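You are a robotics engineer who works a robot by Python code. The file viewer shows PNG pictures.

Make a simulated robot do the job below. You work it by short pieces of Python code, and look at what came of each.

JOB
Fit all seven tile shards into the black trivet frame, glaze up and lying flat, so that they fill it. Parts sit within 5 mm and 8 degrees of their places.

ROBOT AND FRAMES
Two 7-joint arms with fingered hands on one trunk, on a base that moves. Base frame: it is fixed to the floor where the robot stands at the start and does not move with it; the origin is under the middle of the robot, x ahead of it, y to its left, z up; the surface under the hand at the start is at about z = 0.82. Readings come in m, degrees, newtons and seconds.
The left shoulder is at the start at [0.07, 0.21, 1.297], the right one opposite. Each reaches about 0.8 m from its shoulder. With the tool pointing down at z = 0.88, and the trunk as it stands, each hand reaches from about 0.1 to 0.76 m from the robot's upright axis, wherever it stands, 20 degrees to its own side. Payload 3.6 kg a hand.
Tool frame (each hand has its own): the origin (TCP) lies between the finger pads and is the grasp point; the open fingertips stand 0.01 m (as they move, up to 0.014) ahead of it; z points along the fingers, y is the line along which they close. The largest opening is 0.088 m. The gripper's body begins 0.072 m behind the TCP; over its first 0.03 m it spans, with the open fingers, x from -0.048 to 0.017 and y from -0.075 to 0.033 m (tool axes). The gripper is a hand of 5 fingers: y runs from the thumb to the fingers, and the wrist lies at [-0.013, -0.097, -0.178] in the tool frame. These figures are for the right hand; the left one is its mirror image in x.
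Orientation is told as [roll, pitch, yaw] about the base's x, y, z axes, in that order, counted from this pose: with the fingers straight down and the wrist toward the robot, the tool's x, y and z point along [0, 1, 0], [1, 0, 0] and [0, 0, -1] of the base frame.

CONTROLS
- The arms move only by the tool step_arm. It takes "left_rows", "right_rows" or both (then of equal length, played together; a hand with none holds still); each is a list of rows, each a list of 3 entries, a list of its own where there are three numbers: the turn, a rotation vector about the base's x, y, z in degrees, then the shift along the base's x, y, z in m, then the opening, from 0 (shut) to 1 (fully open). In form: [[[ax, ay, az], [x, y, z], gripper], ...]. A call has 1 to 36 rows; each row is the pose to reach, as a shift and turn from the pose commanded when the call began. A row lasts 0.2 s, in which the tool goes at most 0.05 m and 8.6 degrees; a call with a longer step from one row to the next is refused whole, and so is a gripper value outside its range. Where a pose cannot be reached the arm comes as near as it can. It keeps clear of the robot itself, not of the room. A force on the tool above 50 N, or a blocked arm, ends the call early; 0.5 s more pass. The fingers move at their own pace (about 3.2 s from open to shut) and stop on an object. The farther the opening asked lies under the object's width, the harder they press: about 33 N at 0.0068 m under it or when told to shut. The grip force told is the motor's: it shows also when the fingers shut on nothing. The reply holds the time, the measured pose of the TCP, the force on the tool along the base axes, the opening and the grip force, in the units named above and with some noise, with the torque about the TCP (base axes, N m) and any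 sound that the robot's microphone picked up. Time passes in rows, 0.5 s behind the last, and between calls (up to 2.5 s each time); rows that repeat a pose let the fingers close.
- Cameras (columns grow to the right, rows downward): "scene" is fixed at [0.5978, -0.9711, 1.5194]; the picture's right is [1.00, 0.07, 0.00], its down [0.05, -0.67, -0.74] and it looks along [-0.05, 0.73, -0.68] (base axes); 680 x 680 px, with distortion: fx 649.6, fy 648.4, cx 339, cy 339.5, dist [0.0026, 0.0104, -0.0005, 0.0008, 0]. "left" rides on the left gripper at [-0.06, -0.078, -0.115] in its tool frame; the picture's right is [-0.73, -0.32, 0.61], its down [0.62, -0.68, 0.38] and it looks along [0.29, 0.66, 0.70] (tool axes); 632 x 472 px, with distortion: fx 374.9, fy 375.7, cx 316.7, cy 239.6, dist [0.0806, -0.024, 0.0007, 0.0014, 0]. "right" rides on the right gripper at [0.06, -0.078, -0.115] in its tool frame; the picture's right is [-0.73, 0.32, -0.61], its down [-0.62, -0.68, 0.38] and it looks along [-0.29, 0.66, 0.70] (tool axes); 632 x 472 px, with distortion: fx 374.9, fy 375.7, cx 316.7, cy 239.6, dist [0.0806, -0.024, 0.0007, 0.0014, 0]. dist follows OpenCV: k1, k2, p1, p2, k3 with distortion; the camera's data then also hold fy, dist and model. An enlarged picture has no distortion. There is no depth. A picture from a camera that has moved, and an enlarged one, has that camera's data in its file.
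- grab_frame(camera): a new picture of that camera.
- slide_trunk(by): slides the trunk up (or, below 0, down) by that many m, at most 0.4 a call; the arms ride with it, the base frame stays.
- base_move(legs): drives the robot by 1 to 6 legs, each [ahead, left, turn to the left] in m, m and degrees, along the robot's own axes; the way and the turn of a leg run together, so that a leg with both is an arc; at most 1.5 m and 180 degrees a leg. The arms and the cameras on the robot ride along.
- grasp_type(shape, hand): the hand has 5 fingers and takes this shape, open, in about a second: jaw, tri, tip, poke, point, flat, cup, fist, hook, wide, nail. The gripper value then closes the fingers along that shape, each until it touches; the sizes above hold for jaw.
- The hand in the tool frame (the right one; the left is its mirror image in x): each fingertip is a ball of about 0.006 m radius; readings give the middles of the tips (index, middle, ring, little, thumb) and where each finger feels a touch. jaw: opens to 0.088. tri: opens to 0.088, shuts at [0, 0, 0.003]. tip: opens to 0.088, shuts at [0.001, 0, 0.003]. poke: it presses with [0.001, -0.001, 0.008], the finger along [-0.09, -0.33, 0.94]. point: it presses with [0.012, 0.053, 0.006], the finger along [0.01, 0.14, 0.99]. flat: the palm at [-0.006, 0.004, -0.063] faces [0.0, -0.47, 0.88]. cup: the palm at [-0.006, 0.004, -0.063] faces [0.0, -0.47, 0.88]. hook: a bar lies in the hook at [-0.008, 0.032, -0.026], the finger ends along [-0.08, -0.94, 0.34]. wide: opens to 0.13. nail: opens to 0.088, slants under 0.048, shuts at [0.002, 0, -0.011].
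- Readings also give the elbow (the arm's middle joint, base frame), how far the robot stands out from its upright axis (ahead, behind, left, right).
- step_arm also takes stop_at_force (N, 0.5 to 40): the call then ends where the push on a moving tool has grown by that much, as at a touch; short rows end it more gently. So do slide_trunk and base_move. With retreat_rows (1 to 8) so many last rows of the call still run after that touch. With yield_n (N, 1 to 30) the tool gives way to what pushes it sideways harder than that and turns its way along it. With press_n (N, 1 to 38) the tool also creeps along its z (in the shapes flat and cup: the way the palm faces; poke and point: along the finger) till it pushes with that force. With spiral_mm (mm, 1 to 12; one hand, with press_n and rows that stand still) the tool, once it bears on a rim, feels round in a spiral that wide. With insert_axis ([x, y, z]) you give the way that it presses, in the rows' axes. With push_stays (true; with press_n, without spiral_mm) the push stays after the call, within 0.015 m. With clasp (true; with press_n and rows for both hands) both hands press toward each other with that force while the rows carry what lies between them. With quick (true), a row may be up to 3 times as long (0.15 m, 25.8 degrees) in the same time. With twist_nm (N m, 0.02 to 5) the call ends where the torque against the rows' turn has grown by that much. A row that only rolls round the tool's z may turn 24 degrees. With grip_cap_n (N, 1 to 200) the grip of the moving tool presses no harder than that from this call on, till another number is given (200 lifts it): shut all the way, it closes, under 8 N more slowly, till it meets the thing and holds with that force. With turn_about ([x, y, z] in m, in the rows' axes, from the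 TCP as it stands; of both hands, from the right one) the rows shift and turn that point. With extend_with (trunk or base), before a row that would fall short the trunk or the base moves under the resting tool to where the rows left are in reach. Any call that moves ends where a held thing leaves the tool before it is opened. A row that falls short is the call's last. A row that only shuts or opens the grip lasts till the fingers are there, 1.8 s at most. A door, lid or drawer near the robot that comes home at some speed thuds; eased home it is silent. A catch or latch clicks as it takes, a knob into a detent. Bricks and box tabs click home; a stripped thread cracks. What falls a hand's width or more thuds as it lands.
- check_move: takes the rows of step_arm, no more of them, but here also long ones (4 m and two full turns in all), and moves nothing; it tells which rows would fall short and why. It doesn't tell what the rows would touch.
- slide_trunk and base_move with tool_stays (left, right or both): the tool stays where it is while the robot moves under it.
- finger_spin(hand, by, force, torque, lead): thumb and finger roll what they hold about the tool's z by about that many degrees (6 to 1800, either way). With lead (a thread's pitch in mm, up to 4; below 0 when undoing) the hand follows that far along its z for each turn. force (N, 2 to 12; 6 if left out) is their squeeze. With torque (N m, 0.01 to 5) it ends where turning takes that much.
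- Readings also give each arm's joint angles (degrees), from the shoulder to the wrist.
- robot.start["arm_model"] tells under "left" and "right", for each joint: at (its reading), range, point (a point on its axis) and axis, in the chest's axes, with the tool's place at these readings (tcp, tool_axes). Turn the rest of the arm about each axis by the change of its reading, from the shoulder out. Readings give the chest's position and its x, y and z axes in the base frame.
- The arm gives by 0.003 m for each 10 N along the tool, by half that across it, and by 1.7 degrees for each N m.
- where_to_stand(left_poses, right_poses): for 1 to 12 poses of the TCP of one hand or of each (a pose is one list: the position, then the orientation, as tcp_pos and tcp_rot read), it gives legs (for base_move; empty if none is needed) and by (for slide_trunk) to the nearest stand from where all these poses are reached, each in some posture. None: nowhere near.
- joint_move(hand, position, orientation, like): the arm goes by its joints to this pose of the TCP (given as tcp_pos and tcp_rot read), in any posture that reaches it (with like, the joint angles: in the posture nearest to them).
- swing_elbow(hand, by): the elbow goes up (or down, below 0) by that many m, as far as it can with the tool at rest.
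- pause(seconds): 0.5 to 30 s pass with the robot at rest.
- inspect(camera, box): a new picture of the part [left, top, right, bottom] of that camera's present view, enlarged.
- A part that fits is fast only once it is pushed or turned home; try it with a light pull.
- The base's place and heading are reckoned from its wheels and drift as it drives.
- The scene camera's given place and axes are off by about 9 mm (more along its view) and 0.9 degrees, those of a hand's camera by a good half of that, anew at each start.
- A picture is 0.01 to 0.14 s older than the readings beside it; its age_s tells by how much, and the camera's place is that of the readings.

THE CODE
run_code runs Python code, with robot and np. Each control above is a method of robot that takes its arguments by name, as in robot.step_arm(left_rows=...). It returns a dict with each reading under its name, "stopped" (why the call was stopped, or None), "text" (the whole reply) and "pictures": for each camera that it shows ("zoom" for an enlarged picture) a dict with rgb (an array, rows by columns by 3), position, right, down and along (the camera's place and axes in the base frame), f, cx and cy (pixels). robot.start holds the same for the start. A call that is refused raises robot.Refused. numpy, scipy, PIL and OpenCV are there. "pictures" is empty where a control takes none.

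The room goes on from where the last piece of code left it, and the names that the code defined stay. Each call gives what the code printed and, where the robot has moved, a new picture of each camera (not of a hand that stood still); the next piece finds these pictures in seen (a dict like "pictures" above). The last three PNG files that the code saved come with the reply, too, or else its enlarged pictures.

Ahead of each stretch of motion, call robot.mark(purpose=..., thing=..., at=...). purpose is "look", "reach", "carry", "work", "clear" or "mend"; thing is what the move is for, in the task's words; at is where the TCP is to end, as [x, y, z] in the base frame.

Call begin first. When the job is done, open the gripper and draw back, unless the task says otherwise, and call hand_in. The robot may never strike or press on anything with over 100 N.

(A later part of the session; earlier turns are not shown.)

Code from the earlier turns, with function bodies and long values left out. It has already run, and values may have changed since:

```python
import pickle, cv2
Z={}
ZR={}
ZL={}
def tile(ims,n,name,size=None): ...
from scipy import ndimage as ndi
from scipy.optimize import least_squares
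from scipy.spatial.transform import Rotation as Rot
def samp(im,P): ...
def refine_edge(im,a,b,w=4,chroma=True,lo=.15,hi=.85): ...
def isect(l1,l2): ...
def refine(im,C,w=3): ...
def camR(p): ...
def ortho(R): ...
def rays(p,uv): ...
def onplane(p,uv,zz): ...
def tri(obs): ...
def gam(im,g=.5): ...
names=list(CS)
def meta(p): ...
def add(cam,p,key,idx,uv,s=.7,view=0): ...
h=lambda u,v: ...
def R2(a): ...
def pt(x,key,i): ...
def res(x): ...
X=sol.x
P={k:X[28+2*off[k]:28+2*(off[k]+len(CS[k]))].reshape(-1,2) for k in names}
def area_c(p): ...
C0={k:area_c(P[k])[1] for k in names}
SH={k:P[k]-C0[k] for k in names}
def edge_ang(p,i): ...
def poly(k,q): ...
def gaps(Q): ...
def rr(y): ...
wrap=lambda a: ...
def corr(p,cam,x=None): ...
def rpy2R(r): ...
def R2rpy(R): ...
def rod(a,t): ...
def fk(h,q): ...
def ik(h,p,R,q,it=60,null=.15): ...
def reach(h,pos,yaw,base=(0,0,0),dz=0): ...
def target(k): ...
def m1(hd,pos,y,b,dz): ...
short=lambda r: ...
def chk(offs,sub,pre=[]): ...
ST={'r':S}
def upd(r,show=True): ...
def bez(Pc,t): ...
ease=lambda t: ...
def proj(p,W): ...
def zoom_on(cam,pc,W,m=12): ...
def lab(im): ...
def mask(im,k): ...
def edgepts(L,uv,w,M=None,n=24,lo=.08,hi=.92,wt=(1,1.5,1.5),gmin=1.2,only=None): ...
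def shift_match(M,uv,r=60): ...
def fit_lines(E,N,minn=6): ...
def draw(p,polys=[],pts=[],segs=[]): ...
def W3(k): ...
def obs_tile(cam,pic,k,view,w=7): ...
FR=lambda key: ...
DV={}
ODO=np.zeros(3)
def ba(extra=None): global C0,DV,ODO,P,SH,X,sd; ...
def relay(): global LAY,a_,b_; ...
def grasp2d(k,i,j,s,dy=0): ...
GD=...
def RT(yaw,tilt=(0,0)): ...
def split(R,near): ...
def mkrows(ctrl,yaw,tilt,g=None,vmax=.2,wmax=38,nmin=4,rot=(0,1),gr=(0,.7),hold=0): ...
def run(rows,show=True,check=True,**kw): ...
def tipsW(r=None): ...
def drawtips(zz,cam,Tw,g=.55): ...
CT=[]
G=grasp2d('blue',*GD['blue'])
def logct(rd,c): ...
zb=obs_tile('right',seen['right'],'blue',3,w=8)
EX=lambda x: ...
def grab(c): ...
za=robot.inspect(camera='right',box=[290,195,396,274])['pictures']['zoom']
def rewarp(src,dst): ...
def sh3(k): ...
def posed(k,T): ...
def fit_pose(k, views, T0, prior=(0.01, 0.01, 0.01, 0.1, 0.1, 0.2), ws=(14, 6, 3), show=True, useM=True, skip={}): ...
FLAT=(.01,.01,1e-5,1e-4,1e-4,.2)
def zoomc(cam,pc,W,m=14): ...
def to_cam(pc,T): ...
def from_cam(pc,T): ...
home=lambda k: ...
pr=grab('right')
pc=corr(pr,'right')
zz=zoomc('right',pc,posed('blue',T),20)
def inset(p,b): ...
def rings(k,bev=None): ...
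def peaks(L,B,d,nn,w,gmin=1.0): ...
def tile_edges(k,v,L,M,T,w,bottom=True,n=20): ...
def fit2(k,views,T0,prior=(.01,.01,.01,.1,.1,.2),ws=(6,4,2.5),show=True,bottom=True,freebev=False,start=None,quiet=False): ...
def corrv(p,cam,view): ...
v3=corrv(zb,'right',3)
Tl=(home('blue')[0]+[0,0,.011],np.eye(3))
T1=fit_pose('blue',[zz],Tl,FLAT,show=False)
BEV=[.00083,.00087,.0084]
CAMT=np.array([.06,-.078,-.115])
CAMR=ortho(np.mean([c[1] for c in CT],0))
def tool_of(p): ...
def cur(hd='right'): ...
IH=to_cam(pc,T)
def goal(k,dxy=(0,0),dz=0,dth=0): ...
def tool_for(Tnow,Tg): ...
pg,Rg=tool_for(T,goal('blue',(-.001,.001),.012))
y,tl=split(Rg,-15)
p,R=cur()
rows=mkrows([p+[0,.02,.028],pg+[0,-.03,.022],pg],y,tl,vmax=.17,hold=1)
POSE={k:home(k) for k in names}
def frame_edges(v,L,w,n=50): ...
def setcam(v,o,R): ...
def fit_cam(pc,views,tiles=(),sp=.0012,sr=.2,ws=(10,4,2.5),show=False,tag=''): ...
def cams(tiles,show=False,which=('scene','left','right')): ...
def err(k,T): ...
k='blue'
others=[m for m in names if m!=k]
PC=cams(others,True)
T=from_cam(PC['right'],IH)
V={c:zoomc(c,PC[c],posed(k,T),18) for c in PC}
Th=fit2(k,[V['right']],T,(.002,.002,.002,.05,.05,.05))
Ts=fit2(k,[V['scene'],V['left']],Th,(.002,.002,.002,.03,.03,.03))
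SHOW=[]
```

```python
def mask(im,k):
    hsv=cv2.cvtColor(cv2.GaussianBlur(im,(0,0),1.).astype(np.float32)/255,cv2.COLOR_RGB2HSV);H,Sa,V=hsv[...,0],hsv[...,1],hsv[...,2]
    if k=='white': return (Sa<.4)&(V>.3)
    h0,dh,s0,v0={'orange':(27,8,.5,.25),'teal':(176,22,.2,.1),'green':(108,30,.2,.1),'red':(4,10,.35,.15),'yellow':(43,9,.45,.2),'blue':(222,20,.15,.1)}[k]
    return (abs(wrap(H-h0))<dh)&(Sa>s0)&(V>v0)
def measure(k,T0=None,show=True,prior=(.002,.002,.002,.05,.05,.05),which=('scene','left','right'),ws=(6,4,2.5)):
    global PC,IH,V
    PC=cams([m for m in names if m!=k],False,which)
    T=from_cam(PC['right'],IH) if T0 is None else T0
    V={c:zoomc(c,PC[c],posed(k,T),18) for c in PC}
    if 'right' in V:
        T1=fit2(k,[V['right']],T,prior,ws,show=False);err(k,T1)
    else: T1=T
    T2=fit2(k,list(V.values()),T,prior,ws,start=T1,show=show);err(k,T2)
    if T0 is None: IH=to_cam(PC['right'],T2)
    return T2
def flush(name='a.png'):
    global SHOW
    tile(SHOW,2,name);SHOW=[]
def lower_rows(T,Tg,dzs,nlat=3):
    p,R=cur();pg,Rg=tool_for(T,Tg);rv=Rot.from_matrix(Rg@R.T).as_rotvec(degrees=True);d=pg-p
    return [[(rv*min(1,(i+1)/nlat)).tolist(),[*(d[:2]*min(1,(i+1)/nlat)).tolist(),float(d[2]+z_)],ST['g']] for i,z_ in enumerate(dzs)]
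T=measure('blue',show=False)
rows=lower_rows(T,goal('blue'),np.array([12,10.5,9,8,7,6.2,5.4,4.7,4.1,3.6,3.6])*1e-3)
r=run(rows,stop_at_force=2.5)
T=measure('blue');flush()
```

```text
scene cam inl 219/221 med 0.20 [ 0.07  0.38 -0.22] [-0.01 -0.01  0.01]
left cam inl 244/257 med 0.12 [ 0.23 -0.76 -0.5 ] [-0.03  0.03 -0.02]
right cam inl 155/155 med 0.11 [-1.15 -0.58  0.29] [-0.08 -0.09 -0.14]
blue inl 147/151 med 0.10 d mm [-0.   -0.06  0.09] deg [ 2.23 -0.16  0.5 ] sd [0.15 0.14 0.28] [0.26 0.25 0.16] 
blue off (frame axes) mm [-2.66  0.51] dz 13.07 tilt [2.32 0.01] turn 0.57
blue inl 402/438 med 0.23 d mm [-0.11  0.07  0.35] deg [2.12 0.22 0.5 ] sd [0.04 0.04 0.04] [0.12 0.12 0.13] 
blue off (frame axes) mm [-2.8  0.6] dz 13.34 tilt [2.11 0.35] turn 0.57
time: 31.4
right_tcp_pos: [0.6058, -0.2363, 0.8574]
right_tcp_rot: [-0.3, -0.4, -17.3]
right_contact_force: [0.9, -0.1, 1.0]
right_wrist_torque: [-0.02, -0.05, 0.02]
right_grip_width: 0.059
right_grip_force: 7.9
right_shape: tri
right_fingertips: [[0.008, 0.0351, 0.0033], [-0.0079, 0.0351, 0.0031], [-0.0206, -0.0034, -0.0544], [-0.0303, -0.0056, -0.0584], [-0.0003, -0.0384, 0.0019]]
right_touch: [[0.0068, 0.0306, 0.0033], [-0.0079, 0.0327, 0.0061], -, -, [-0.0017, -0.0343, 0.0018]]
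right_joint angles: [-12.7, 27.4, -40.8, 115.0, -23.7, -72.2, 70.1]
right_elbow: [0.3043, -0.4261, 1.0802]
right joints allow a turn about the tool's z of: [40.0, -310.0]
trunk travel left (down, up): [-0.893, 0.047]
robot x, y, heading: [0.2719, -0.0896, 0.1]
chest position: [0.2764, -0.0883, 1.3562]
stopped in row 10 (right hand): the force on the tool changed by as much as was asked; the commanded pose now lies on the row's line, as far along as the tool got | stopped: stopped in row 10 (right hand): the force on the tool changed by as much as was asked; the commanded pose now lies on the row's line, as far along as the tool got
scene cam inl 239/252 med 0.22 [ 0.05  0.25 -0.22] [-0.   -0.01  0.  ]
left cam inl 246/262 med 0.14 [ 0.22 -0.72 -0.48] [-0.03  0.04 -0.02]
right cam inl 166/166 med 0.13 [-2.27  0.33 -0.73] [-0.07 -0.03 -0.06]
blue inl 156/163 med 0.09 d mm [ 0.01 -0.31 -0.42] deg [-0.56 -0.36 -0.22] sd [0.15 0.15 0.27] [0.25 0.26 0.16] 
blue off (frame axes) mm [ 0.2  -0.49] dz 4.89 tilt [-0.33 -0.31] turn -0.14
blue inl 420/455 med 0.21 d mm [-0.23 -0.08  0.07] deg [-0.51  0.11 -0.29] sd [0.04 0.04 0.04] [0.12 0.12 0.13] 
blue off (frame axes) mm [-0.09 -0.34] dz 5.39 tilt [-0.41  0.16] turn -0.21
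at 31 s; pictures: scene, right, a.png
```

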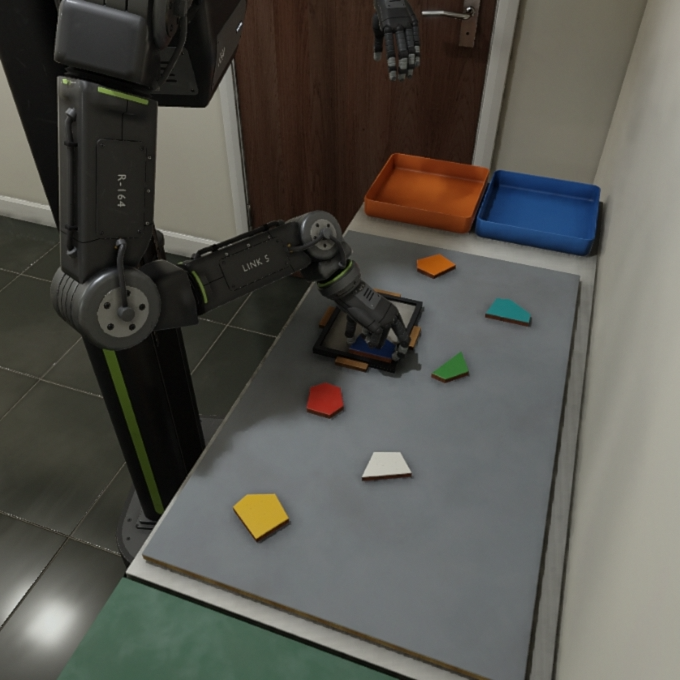

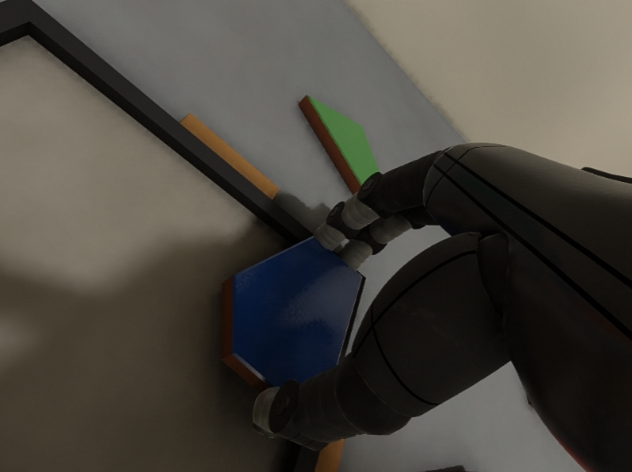

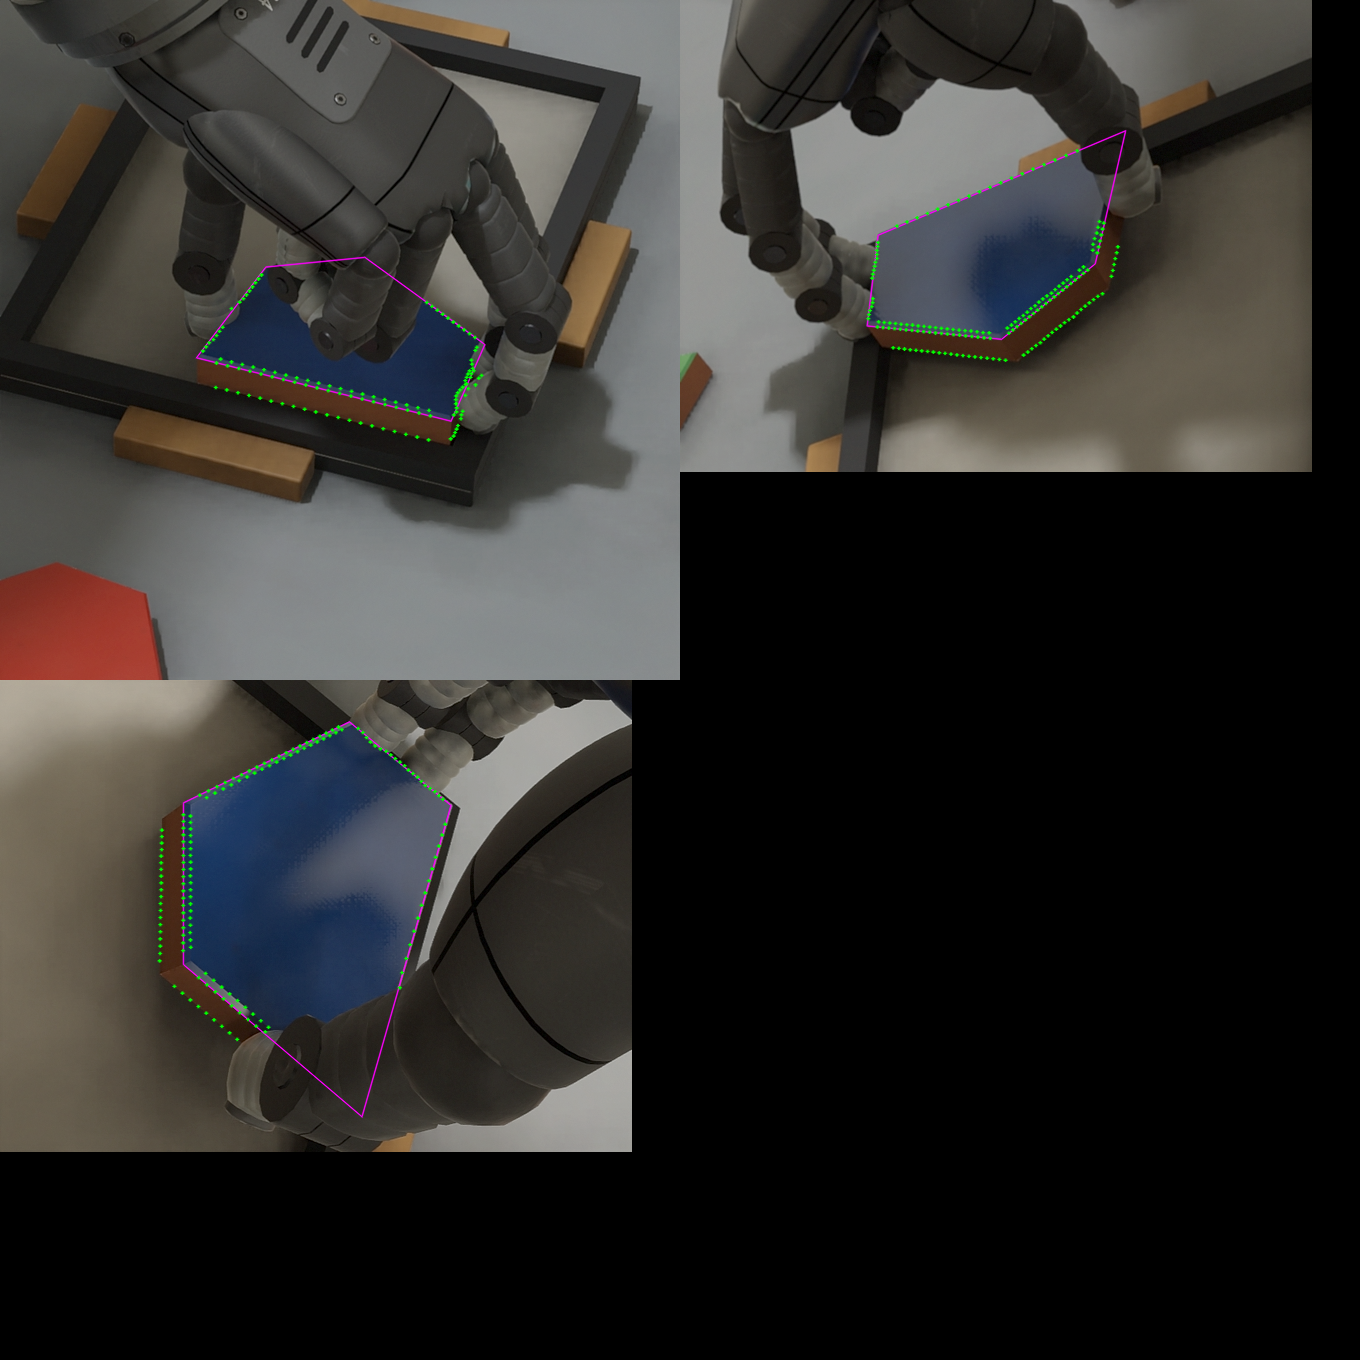

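```python
def release(k,w,extra=.005,up=(.002,.007,.014,.02,.023)):
    p,R=cur();g=float((w+extra)/.088)
    robot.mark(purpose='clear',thing=k+' tile shard',at=(p+[0,0,up[-1]]).tolist())
    r=run([[[0,0,0],[0,0,0],g]]*2+[[[0,0,0],[0,0,z_],g] for z_ in up],check=False)
    return r
def seat(k,T0=None,**kw):
    T0=goal(k) if T0 is None else T0
    T=measure(k,T0,**kw)
    Tf=fit2(k,list(V.values()),goal(k),FLAT,start=T,show=False,quiet=True);err(k,Tf);POSE[k]=Tf
    return T
r=release('blue',.0647)
T=seat('blue');flush()
```

```text
time: 34.1
right_tcp_pos: [0.6067, -0.2343, 0.8792]
right_tcp_rot: [-0.3, -0.1, -17.3]
right_contact_force: [-0.7, 0.0, -0.3]
right_wrist_torque: [0.03, 0.03, 0.01]
right_grip_width: 0.0688
right_grip_force: 0.1
right_shape: tri
right_fingertips: [[0.0077, 0.0411, 0.0025], [-0.0074, 0.041, 0.003], [-0.0208, -0.0064, -0.0465], [-0.0304, -0.0071, -0.0525], [-0.0002, -0.0421, 0.0026]]
right_joint angles: [-16.0, 24.1, -35.7, 119.7, -23.7, -74.1, 63.2]
right_elbow: [0.2889, -0.4106, 1.0722]
right joints allow a turn about the tool's z of: [30.0, -310.0]
trunk travel left (down, up): [-0.893, 0.047]
robot x, y, heading: [0.2719, -0.0896, 0.1]
chest position: [0.2763, -0.0883, 1.3559] | stopped: None
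scene cam inl 227/231 med 0.18 [ 0.06  0.19 -0.14] [-0.   -0.01 -0.01]
left cam inl 285/296 med 0.13 [ 0.31 -0.56 -0.6 ] [-0.05  0.04 -0.03]
right cam inl 197/197 med 0.11 [-1.69 -0.5  -0.73] [-0.08 -0.01 -0.14]
blue inl 174/174 med 0.06 d mm [-0.59 -0.43  0.12] deg [ 0.11 -0.15  0.03] sd [0.16 0.15 0.4 ] [0.28 0.34 0.17] 
blue off (frame axes) mm [-0.45 -0.57] dz 0.12 tilt [ 0.14 -0.12] turn 0.03
blue inl 504/524 med 0.23 d mm [-0.69 -0.32  0.51] deg [-0.04  0.23  0.05] sd [0.03 0.03 0.04] [0.11 0.1  0.12] 
blue off (frame axes) mm [-0.58 -0.5 ] dz 0.51 tilt [-0.1   0.21] turn 0.05
blue off (frame axes) mm [-0.42 -0.62] dz 0.01 tilt [ 0. -0.] turn 0.06
at 34 s; pictures: scene, right, a.png
```

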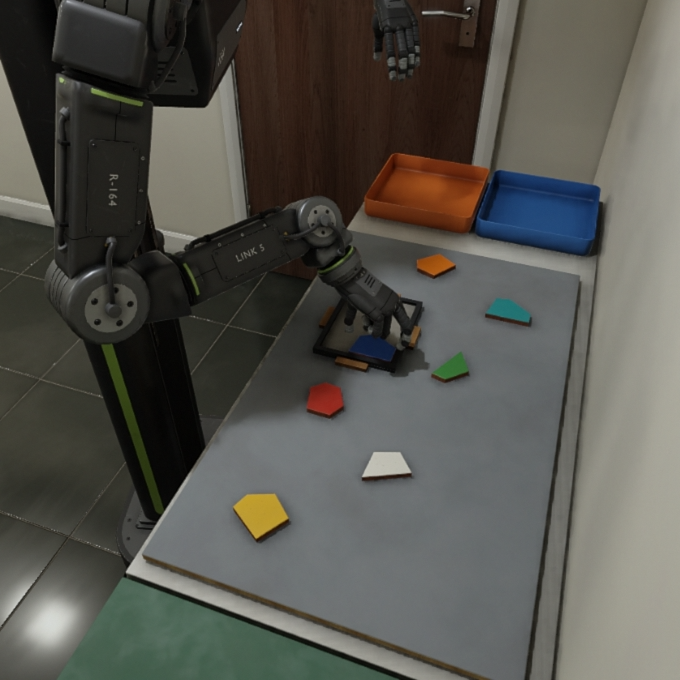

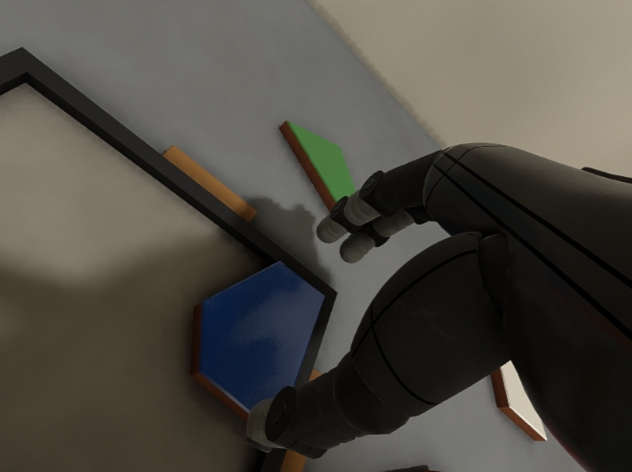

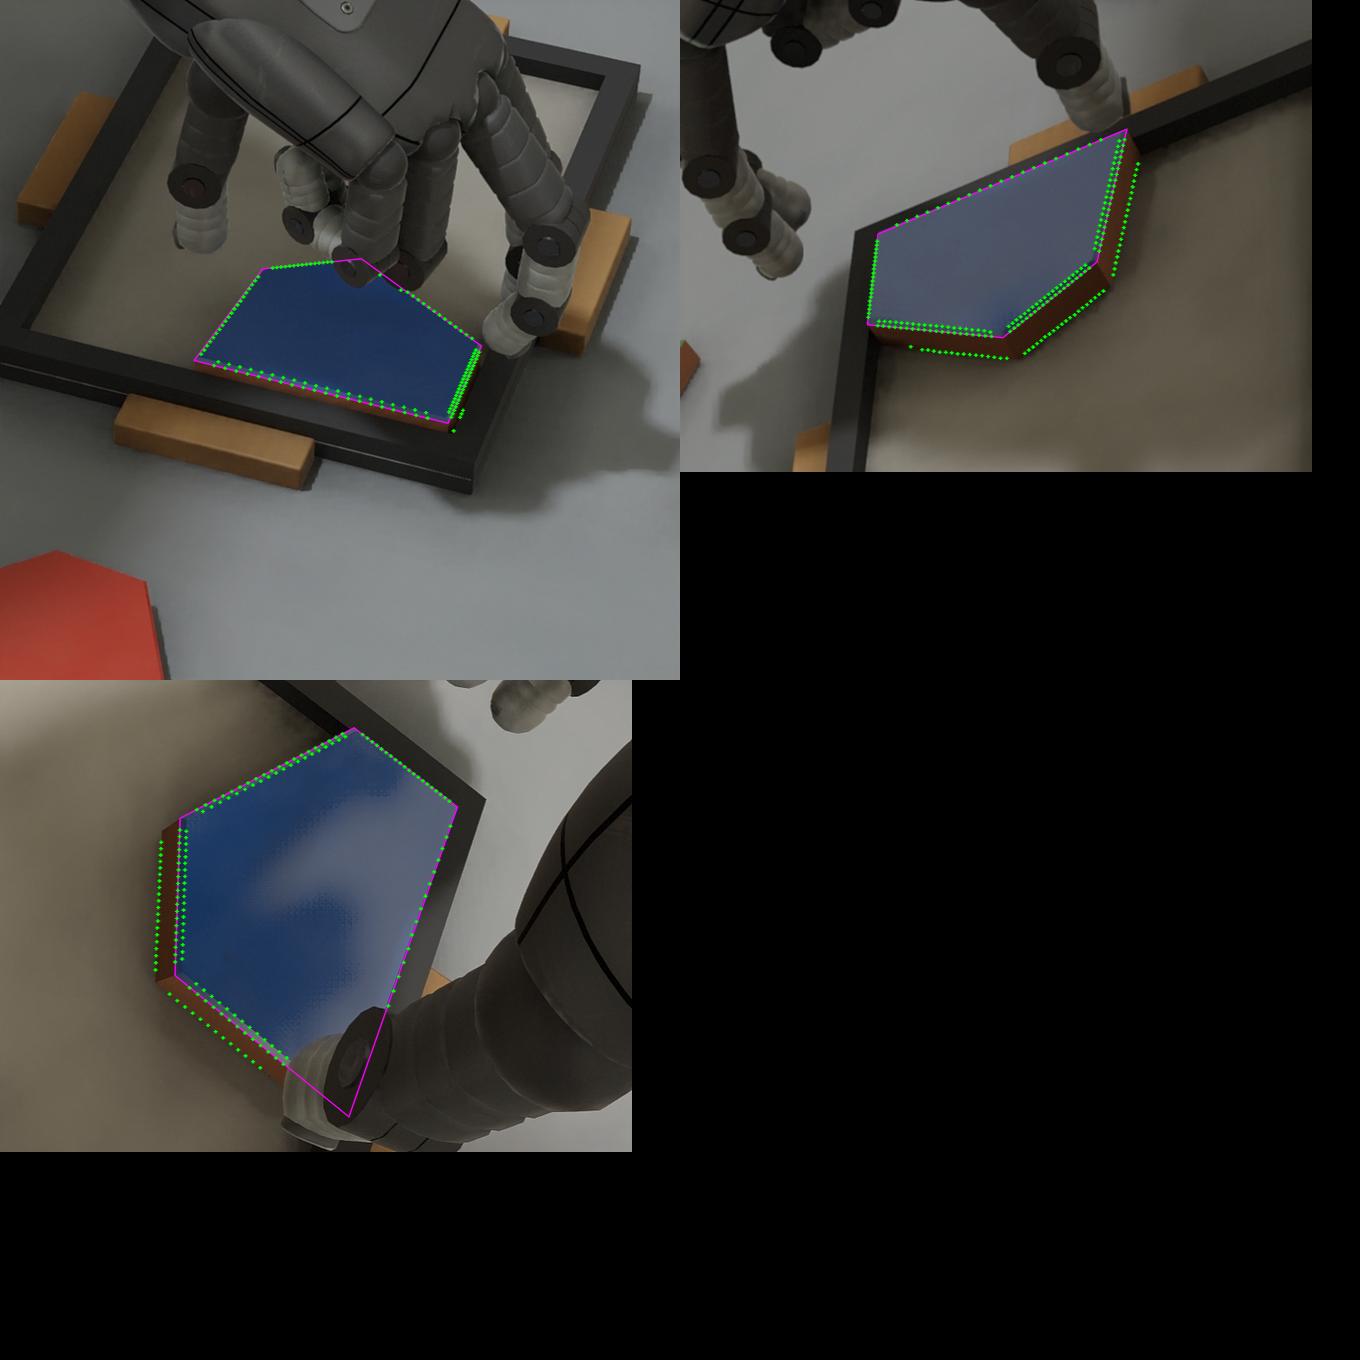

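```python
DZ=.0004
def goal(k,dxy=(0,0),dz=0,dth=0):
    c,a=target(k);return (np.r_[c+R2(X[24])@np.array(dxy),X[18]+X[21]+X[19]+DZ+dz],rod([0,0,1],np.radians(a+dth)))
POSE['blue']=fit2('blue',list(V.values()),goal('blue'),FLAT,start=T,show=False);err('blue',POSE['blue'])
def tool_true(pc):
    R=ortho(camR(pc))@Rot.from_rotvec(X[9:12]).as_matrix().T;return tool_of(setcam(pc,pc['position']-R@X[6:9],R))
print('touch height',tool_true(v3)[0][2]-X[18])
for dy in (-4,0,4): print(grasp2d('teal',2,0,.0118,dy)['info'])
def cur(hd='right'):
    p,R=tool_of(grab('right'));r=ST['r'];return (p+r['right_tcp_pos'])/2,ortho(R+rpy2R(r['right_tcp_rot']))
def approach(k,near,lift=.03,extra=.011):
    global G
    G=grasp2d(k,*GD[k]);G['yaw']=near+wrap(G['yaw']-near);print(G['info']);p,R=cur();tg=np.r_[G['c'],X[18]+.036]
    rows=mkrows([p+(tg-p)*.1+[0,0,lift],tg+(p-tg)*.1+[0,0,lift],tg],G['yaw'],(0,0),g=(G['w']+extra)/.088,hold=1,wmax=40)
    robot.mark(purpose='reach',thing=k+' tile shard',at=[*G['c'],X[18]+.012]);return run(rows)
def look_tile(k):
    pc=corr(grab('right'),'right');zz=zoomc('right',pc,posed(k,home(k)),20);pri=(.002,.002,.001,.003,.003,.01)
    T1=fit_pose(k,[zz],home(k),pri,ws=(12,6),show=False);T=fit2(k,[zz],home(k),pri,start=T1)
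    Tc=to_cam(pc,T);Rc=Tc[1].T;return tool_true(setcam(pc,home(k)[0]-Rc@Tc[0],Rc))
GD['teal']=(2,0,.0122,-4)
r=approach('teal',-18)
TT=look_tile('teal');print(TT[0]-np.r_[G['c'],X[18]],split(TT[1],G['yaw']));flush()
```

```text
blue inl 513/523 med 0.32 d mm [-0.65 -0.36  0.  ] deg [0.   0.   0.08] sd [0.03 0.03 0.01] [0.01 0.01 0.13] 
blue off (frame axes) mm [-0.53 -0.52] dz 0.00 tilt [0. 0.] turn 0.08
touch height 0.011062170912656932
L 22.8 s 11.8 | thumb at 30.7 of 46.5, slope 8.6 | com off 6.6 | w 66.8 yaw -19.3
L 22.8 s 11.8 | thumb at 35.9 of 46.5, slope 12.6 | com off 9.1 | w 67.8 yaw -15.3
L 22.8 s 11.8 | thumb at 41.3 of 46.5, slope 16.6 | com off 11.6 | w 69.2 yaw -11.3
L 22.8 s 12.2 | thumb at 30.3 of 46.5, slope 8.6 | com off 6.2 | w 66.8 yaw -19.3
time: 37.2
right_tcp_pos: [0.8248, -0.1255, 0.8702]
right_tcp_rot: [-0.3, -0.3, -19.3]
right_contact_force: [0.0, -0.3, 0.0]
right_wrist_torque: [0.0, -0.01, 0.03]
right_grip_width: 0.0754
right_grip_force: 0.0
right_shape: tri
right_fingertips: [[0.0075, 0.0441, 0.0029], [-0.0069, 0.0447, 0.0025], [-0.0208, -0.0064, -0.0465], [-0.0304, -0.0071, -0.0525], [0.0002, -0.0448, 0.0018]]
right_joint angles: [24.2, -1.0, -39.8, 68.3, -18.5, -68.8, 63.4]
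right_elbow: [0.4932, -0.2755, 1.0875]
right joints allow a turn about the tool's z of: [20.0, -120.0]
trunk travel left (down, up): [-0.893, 0.047]
robot x, y, heading: [0.2719, -0.0896, 0.1]
chest position: [0.276, -0.0867, 1.3566] | stopped: None
teal inl 104/112 med 0.14 d mm [ 1.16  1.45 -0.44] deg [-0.01  0.03 -0.03] sd [0.12 0.12 0.27] [0.16 0.15 0.21]
teal inl 155/173 med 0.17 d mm [ 1.17  1.44 -0.43] deg [-0.02  0.03  0.02] sd [0.11 0.1  0.28] [0.15 0.15 0.15] 
[-0.0008 -0.0016  0.0355] (np.float64(-19.276942695194947), array([-0.2818, -0.1924]))
at 37 s; pictures: scene, right, a.png
```

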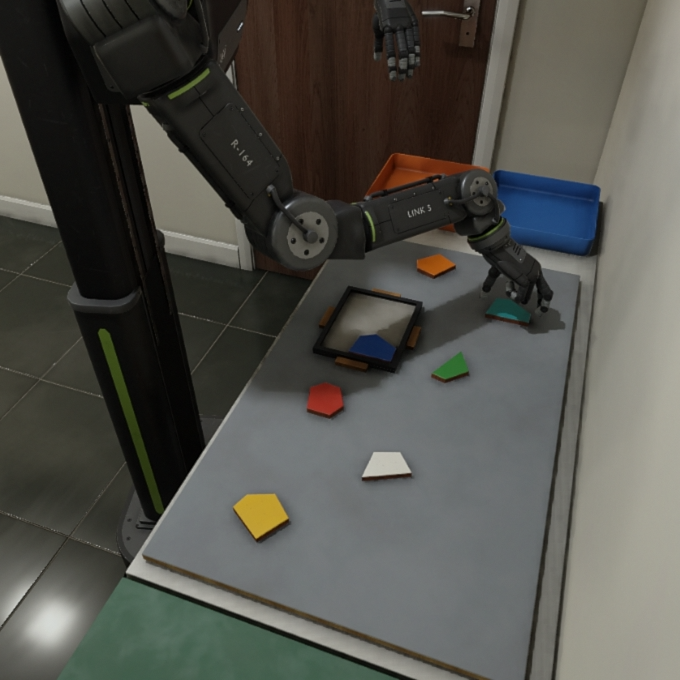

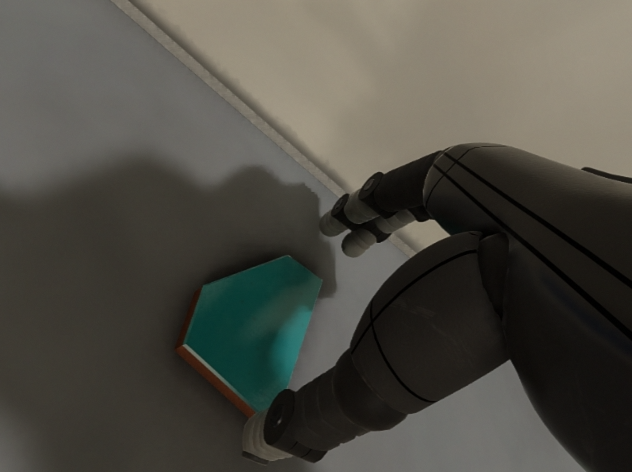

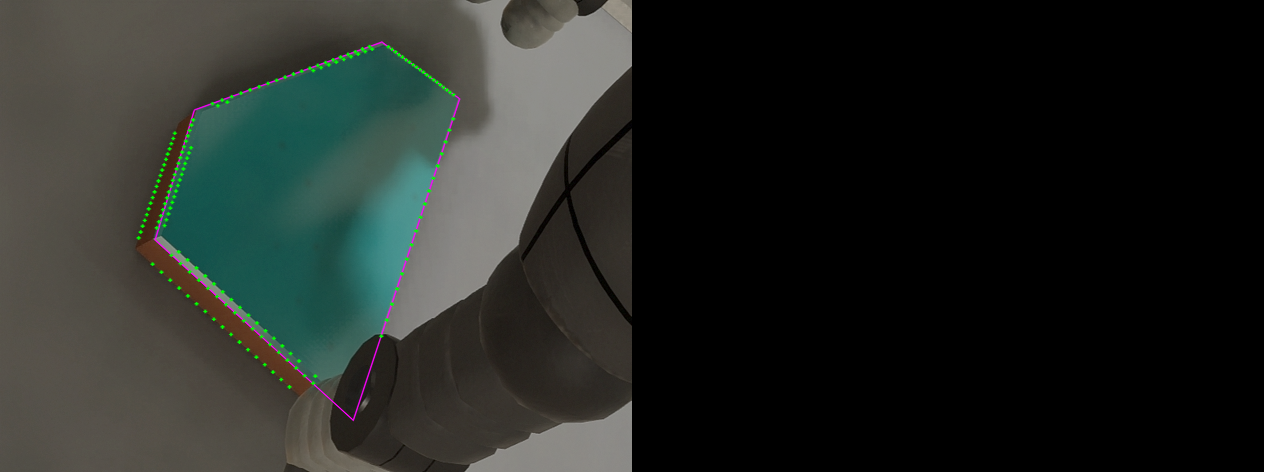

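```python
def grip(k,TT,hz=.0121,oy=.001,cap=8):
    global IH
    Rg=RT(G['yaw']);pg=np.r_[G['c'],X[18]+hz]+Rg[:,1]*oy;d=pg-TT[0];rv=Rot.from_matrix(Rg@TT[1].T).as_rotvec(degrees=True)
    rows=[[(rv*a).tolist(),(d*[a,a,b]).tolist(),ST['g']] for a,b in ((.4,.1),(.85,.33),(1,.6),(1,.82),(1,.95),(1,1))]
    rows+=[[rows[-1][0],rows[-1][1],0]]*2
    r=run(rows,grip_cap_n=cap)
    pc=corr(grab('right'),'right');zz=zoomc('right',pc,posed(k,home(k)),20);pri=(.003,.003,.001,.01,.01,.08)
    T1=fit_pose(k,[zz],home(k),(.003,.003,.0005,.003,.003,.08),ws=(14,8,5),show=False);T=fit2(k,[zz],home(k),pri,start=T1);IH=to_cam(pc,T);return T
T=grip('teal',TT);flush()
```

```text
time: 40.4
right_tcp_pos: [0.8273, -0.125, 0.8467]
right_tcp_rot: [0.2, -0.1, -19.3]
right_contact_force: [0.3, -0.3, 0.0]
right_mean force: [-0.09, 0.14, 0.24]
right_wrist_torque: [0.01, 0.02, 0.01]
right_grip_width: 0.0616
right_grip_force: 8.0
right_shape: tri
right_fingertips: [[0.008, 0.0376, 0.0032], [-0.0067, 0.0387, 0.003], [-0.0204, -0.0062, -0.0513], [-0.0304, -0.007, -0.056], [0.0003, -0.0362, 0.0029]]
right_touch: [[0.007, 0.0342, 0.0029], [-0.0088, 0.0356, 0.0026], -, -, [-0.0016, -0.032, 0.0027]]
right_joint angles: [26.7, -0.4, -44.2, 61.4, -16.3, -64.3, 68.4]
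right_elbow: [0.5005, -0.277, 1.0881]
right joints allow a turn about the tool's z of: [30.0, -110.0]
trunk travel left (down, up): [-0.893, 0.047]
robot x, y, heading: [0.2719, -0.0896, 0.1]
chest position: [0.276, -0.0867, 1.3568] | stopped: None
teal inl 87/100 med 0.33 d mm [ 3.04  0.13 -0.1 ] deg [-0.01 -0.    0.82] sd [0.14 0.14 0.25] [0.16 0.15 0.26]
teal inl 140/160 med 0.25 d mm [ 3.05  0.11 -0.05] deg [-0.1  -0.01  0.86] sd [0.16 0.16 0.32] [0.3  0.28 0.18]
at 40 s; pictures: scene, right, a.png
```

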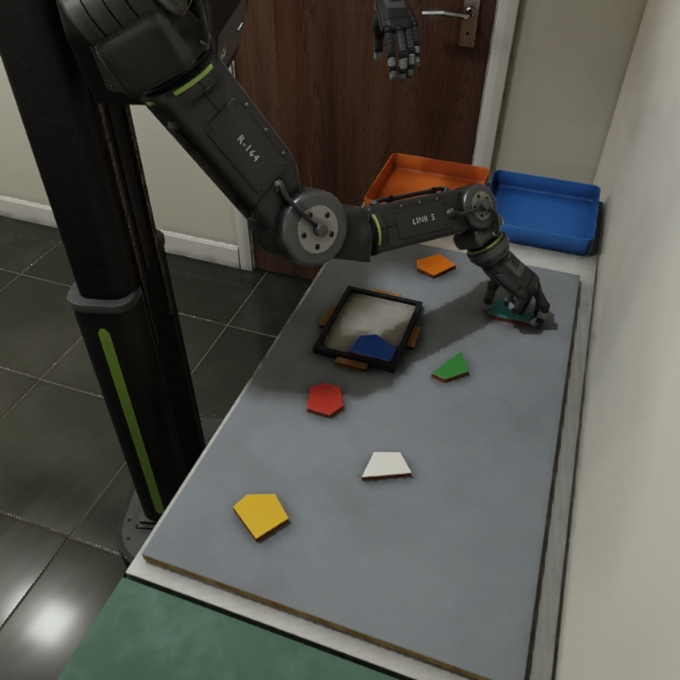

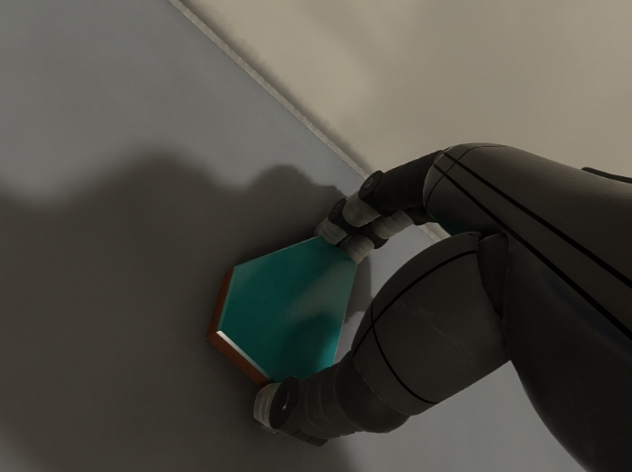

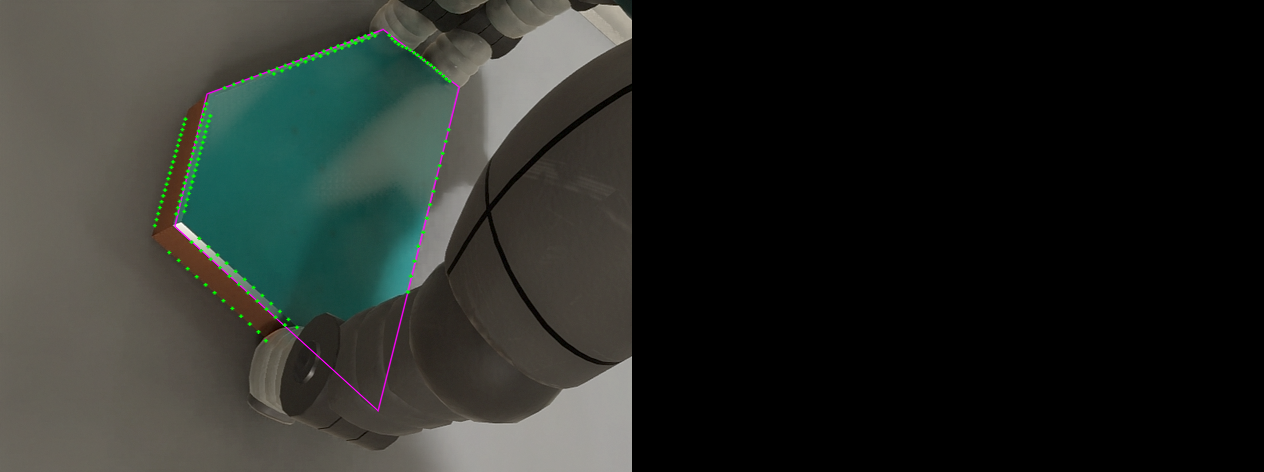

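```python
def carry(k,T,near,dz=.0135,up=.04,vmax=.17):
    pg,Rg=tool_for(T,goal(k,(0,0),dz));y,tl=split(Rg,near);print(pg,y,tl);p,R=cur()
    rows=mkrows([p+[0,0,up*.7],p+(pg-p)*[.1,.1,0]+[0,0,up],pg+(p-pg)*[.05,.05,0]+[0,0,.018],pg],y,tl,vmax=vmax,wmax=39,rot=(.1,1),nmin=12,hold=1);print(len(rows))
    robot.mark(purpose='carry',thing=k+' tile shard',at=(pg-[0,0,dz-.005]).tolist());return run(rows)
r=carry('teal',T,160)
T=measure('teal',ws=(10,6,4,2.5));flush()
```

```text
[ 0.5913 -0.108   0.8654] 159.6284848004733 [-0.0481  0.2178]
34
time: 47.7
right_tcp_pos: [0.5896, -0.1074, 0.8668]
right_tcp_rot: [0.2, 0.2, 159.4]
right_contact_force: [0.1, 0.2, -1.8]
right_wrist_torque: [-0.01, 0.01, 0.03]
right_grip_width: 0.0618
right_grip_force: 7.9
right_shape: tri
right_fingertips: [[0.0079, 0.0371, 0.0032], [-0.0083, 0.0394, 0.0038], [-0.0204, -0.0036, -0.0547], [-0.031, -0.0051, -0.0591], [0.0012, -0.0374, 0.0032]]
right_touch: [[0.0071, 0.0342, 0.003], [-0.0079, 0.0354, 0.0027], -, -, [0.0007, -0.0335, 0.0026]]
right_joint angles: [52.7, 19.3, -97.8, 81.9, 94.8, -70.5, -101.7]
right_elbow: [0.578, -0.3724, 1.1728]
right joints allow a turn about the tool's z of: [190.0, -130.0]
trunk travel left (down, up): [-0.893, 0.047]
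robot x, y, heading: [0.2719, -0.0896, 0.1]
chest position: [0.278, -0.0886, 1.3558] | stopped: None
scene cam inl 325/325 med 0.25 [-0.04  0.49 -0.36] [-0.01 -0.01  0.  ]
left cam inl 202/206 med 0.17 [ 0.04 -0.72 -0.36] [-0.02  0.05  0.01]
right cam inl 120/120 med 0.30 [-0.3   0.51 -0.2 ] [-0.01  0.01 -0.06]
teal inl 117/146 med 0.29 d mm [ 0.05 -0.36 -0.09] deg [ 0.17 -0.02 -0.88] sd [0.23 0.22 0.48] [0.38 0.43 0.2 ] 
teal off (frame axes) mm [-0.09 -0.31] dz 15.65 tilt [ 0.08 -0.3 ] turn -1.01
teal inl 309/390 med 0.52 d mm [-0.46  0.1  -1.23] deg [-0.67  0.8  -1.  ] sd [0.05 0.06 0.05] [0.22 0.17 0.16] 
teal off (frame axes) mm [-0.71  0.  ] dz 14.51 tilt [-0.96  0.27] turn -1.12
at 48 s; pictures: scene, right, a.png
```

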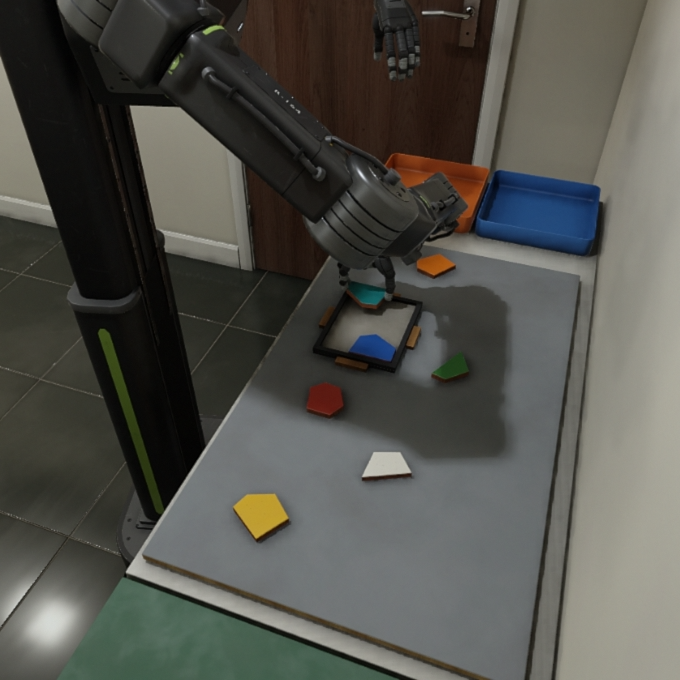

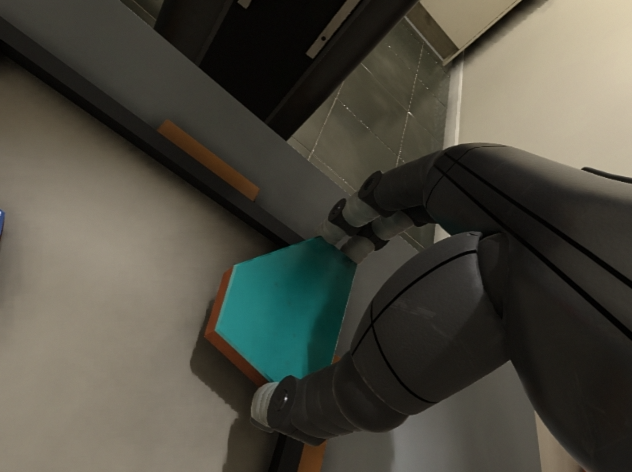

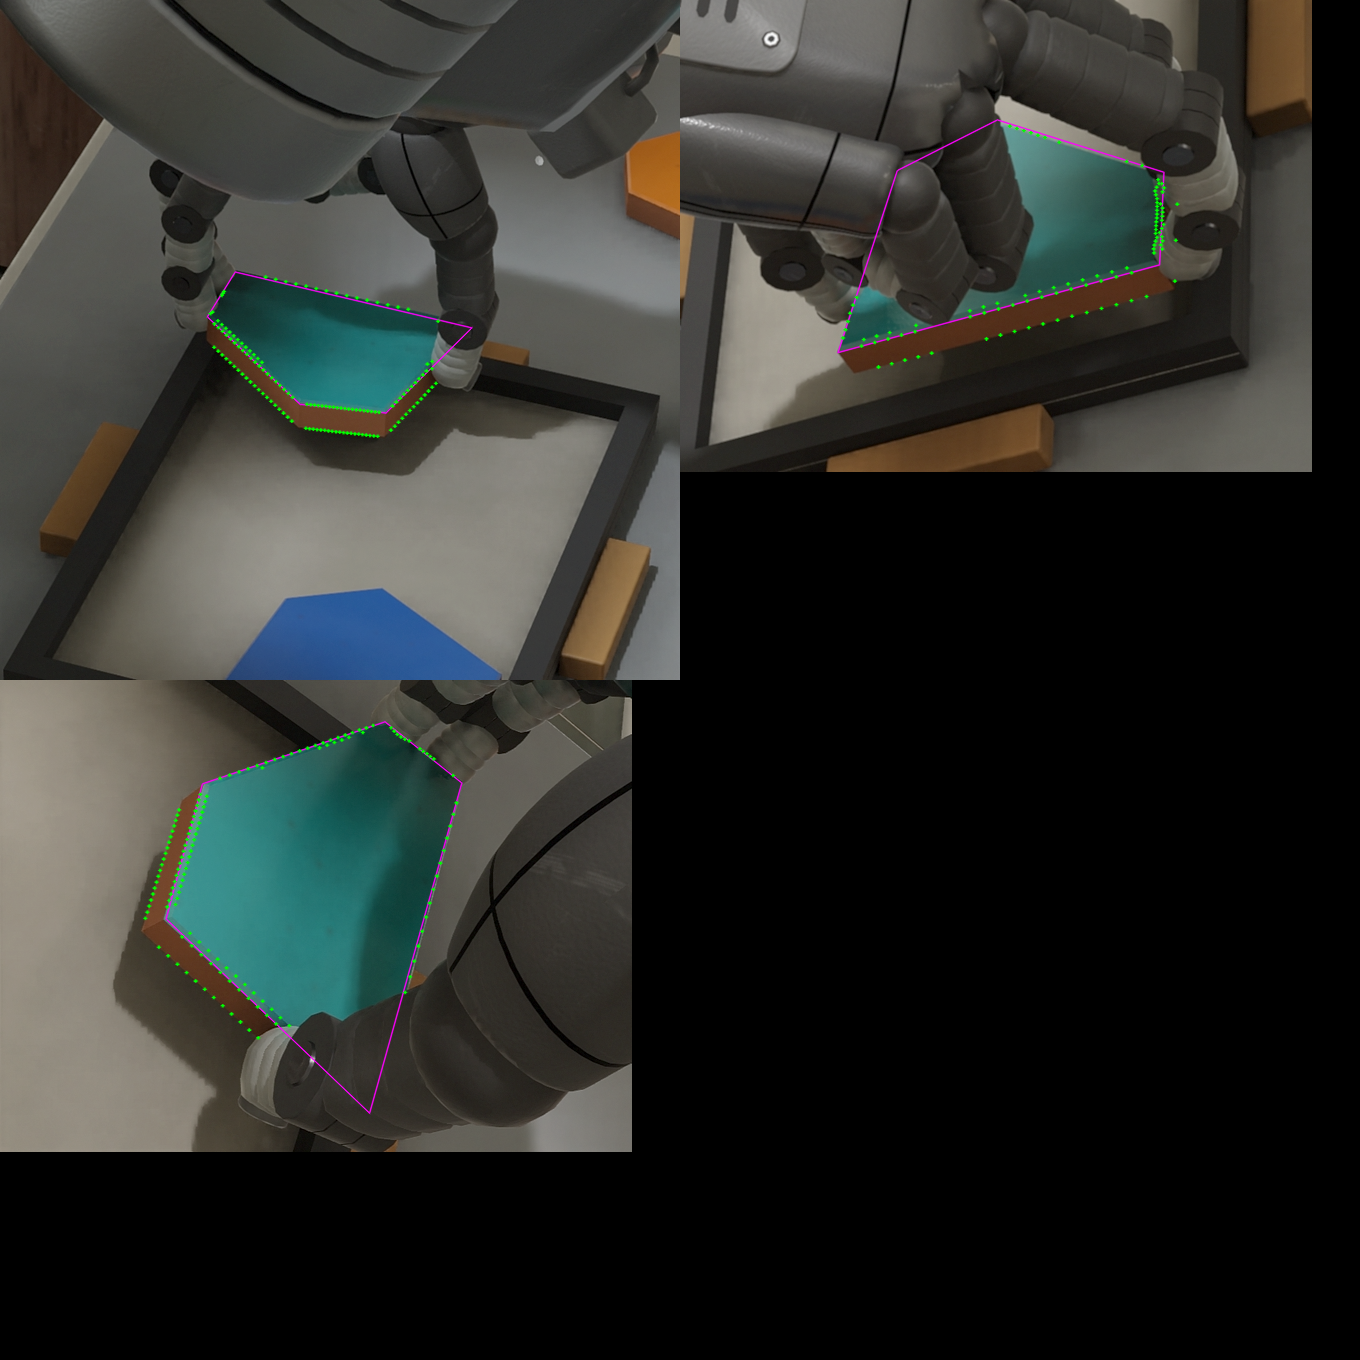

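```python
def corr0(p,cam):
    q=corrv(p,cam,0);Rz=rod([0,0,1],ODO[2]);return setcam(q,Rz@q['position']+np.r_[ODO[:2],0],Rz@ortho(camR(q)))
FIX=(.0004,.0004,.0001,.001,.001,.002)
SV={k:[(corr(Z[k],'scene'),home(k),FIX)]+([(corr0(ZR[k],'right'),home(k),FIX)] if k in ZR else [])+([(corr0(ZL[k],'left'),home(k),FIX)] if k in ZL else []) for k in names}
SH0={k:SH[k].copy() for k in names}
def fit_shape(k,items):
    N=len(SH[k]);Ls=[lab(v['rgb']) for v,_,_ in items];Ms=[mask(v['rgb'],k) for v,_,_ in items];x=np.r_[(SH[k]-SH0[k]).ravel(),np.zeros(6*len(items))]
    pri=np.r_[[.0004]*(2*N),np.concatenate([p for _,_,p in items])]
    mk=lambda x,n:(items[n][1][0]+x[2*N+6*n:2*N+6*n+3],cv2.Rodrigues(x[2*N+6*n+3:2*N+6*n+6])[0]@items[n][1][1])
    for w in (3,2.2):
        SH[k]=SH0[k]+x[:2*N].reshape(-1,2);Ds=[]
        for n,(v,_,_) in enumerate(items):
            E=tile_edges(k,v,Ls[n],Ms[n],mk(x,n),w)
            if E: Ds.append((n,np.array([e[0] for e in E]),np.array([e[1] for e in E]),rays(v,[e[2] for e in E]),ortho(camR(v)),v,np.array([e[3] for e in E])))
        def f(x):
            SH[k]=SH0[k]+x[:2*N].reshape(-1,2);RG=rings(k);r=[]
            for n,Rr,I,ry,Rc,v,wt in Ds:
                T=mk(x,n);q=(RG@T[1].T+T[0]-v['position'])@Rc;l=np.cross(q,np.roll(q,-1,1));l/=np.hypot(l[...,0],l[...,1])[...,None];r.append((l[Rr,I]*ry).sum(1)*v['f']*wt)
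            return np.concatenate(r)
        c=.6;rob=lambda r:np.sign(r)*c*np.sqrt(np.log1p((r/c)**2))
        x=least_squares(lambda x:np.r_[rob(f(x)),x/pri],x,x_scale=.001).x
    e=f(x);P[k]=SH[k]+C0[k];print(k,'shape med %.2f'%np.median(abs(e)),(x[:2*N]*1e3).round(2))
for m in names:
    it=list(SV[m])
    if m=='teal': it.append((V['right'],fit2('teal',[V['right']],T,show=False,quiet=True),(.001,.001,.001,.02,.02,.02)))
    if m=='blue': it.append((v3,home(m),FIX))
    fit_shape(m,it)
relay()
def measure(k,T0=None,show=True,prior=(.002,.002,.002,.05,.05,.05),which=('scene','left','right'),ws=(6,4,2.5)):
    global PC,IH,V,TSL
    PC=cams([m for m in names if m!=k],False,which)
    T=from_cam(PC['right'],IH) if T0 is None else T0
    V={c:zoomc(c,PC[c],posed(k,T),18) for c in PC}
    if 'right' in V:
        T1=fit2(k,[V['right']],T,prior,ws,show=False);print('  hand:',end=' ');err(k,T1)
    else: T1=T
    try:
        TSL=fit2(k,[V[c] for c in V if c!='right'],T1,(.002,.002,.002,.01,.01,.005) if 'right' in V else prior,ws,show=False);print('  fixed:',end=' ');err(k,TSL)
    except Exception as e: print('no fixed view',e)
    T2=fit2(k,list(V.values()),T,prior,ws,start=T1,show=show);print('  all:',end=' ');err(k,T2)
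    if T0 is None: IH=to_cam(PC['right'],T1)
    return T2
T=measure('teal',show=False)
```

```text
orange shape med 0.08 [-0.   -0.06 -0.   -0.04 -0.03 -0.03 -0.01  0.    0.01  0.01]
teal shape med 0.09 [ 0.04  0.54 -0.11 -0.08 -0.03 -0.1   0.01 -0.05  0.21 -0.21]
green shape med 0.06 [-0.04 -0.04 -0.09  0.   -0.03  0.05 -0.03  0.01]
red shape med 0.06 [-0.09  0.    0.1   0.07  0.07  0.02  0.02 -0.   -0.04  0.01 -0.08 -0.09]
white shape med 0.08 [ 0.05 -0.01  0.01  0.03 -0.02  0.02 -0.03 -0.02]
yellow shape med 0.05 [-0.01  0.    0.01 -0.02 -0.   -0.04  0.02  0.    0.01  0.03]
blue shape med 0.10 [ 0.01 -0.03 -0.03 -0.    0.08  0.07 -0.03  0.05 -0.12  0.07]
free gaps [1.5859 0.2979] 0.0649563564774577
used gaps [1.0394 0.7275] 0.15702755742200386
scene cam inl 326/326 med 0.26 [-0.06  0.48 -0.36] [-0.   -0.01  0.  ]
left cam inl 207/211 med 0.17 [ 0.07 -0.72 -0.41] [-0.03  0.05  0.01]
right cam inl 120/120 med 0.29 [-0.3  0.5 -0.2] [-0.01  0.01 -0.06]
teal inl 140/146 med 0.10 d mm [0.05 0.   0.22] deg [ 0.3  -0.31  0.4 ] sd [0.17 0.18 0.34] [0.32 0.3  0.15] 
  hand: teal off (frame axes) mm [-0.63  0.01] dz 14.73 tilt [-0.59  0.05] turn -0.82
teal inl 219/252 med 0.13 d mm [-0.19  0.32  0.03] deg [ 0.26 -0.25 -0.16] sd [0.08 0.07 0.05] [0.18 0.18 0.15] 
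  fixed: teal off (frame axes) mm [-0.9   0.27] dz 14.76 tilt [-0.27 -0.11] turn -0.98
teal inl 346/397 med 0.34 d mm [0.02 0.05 0.15] deg [ 0.21 -0.41  0.28] sd [0.05 0.05 0.05] [0.19 0.17 0.13] 
  all: teal off (frame axes) mm [-0.67  0.05] dz 14.67 tilt [-0.65 -0.07] turn -0.94
at 48 s; pictures: 186_zoom.png, 187_zoom.png, 188_zoom.png
```

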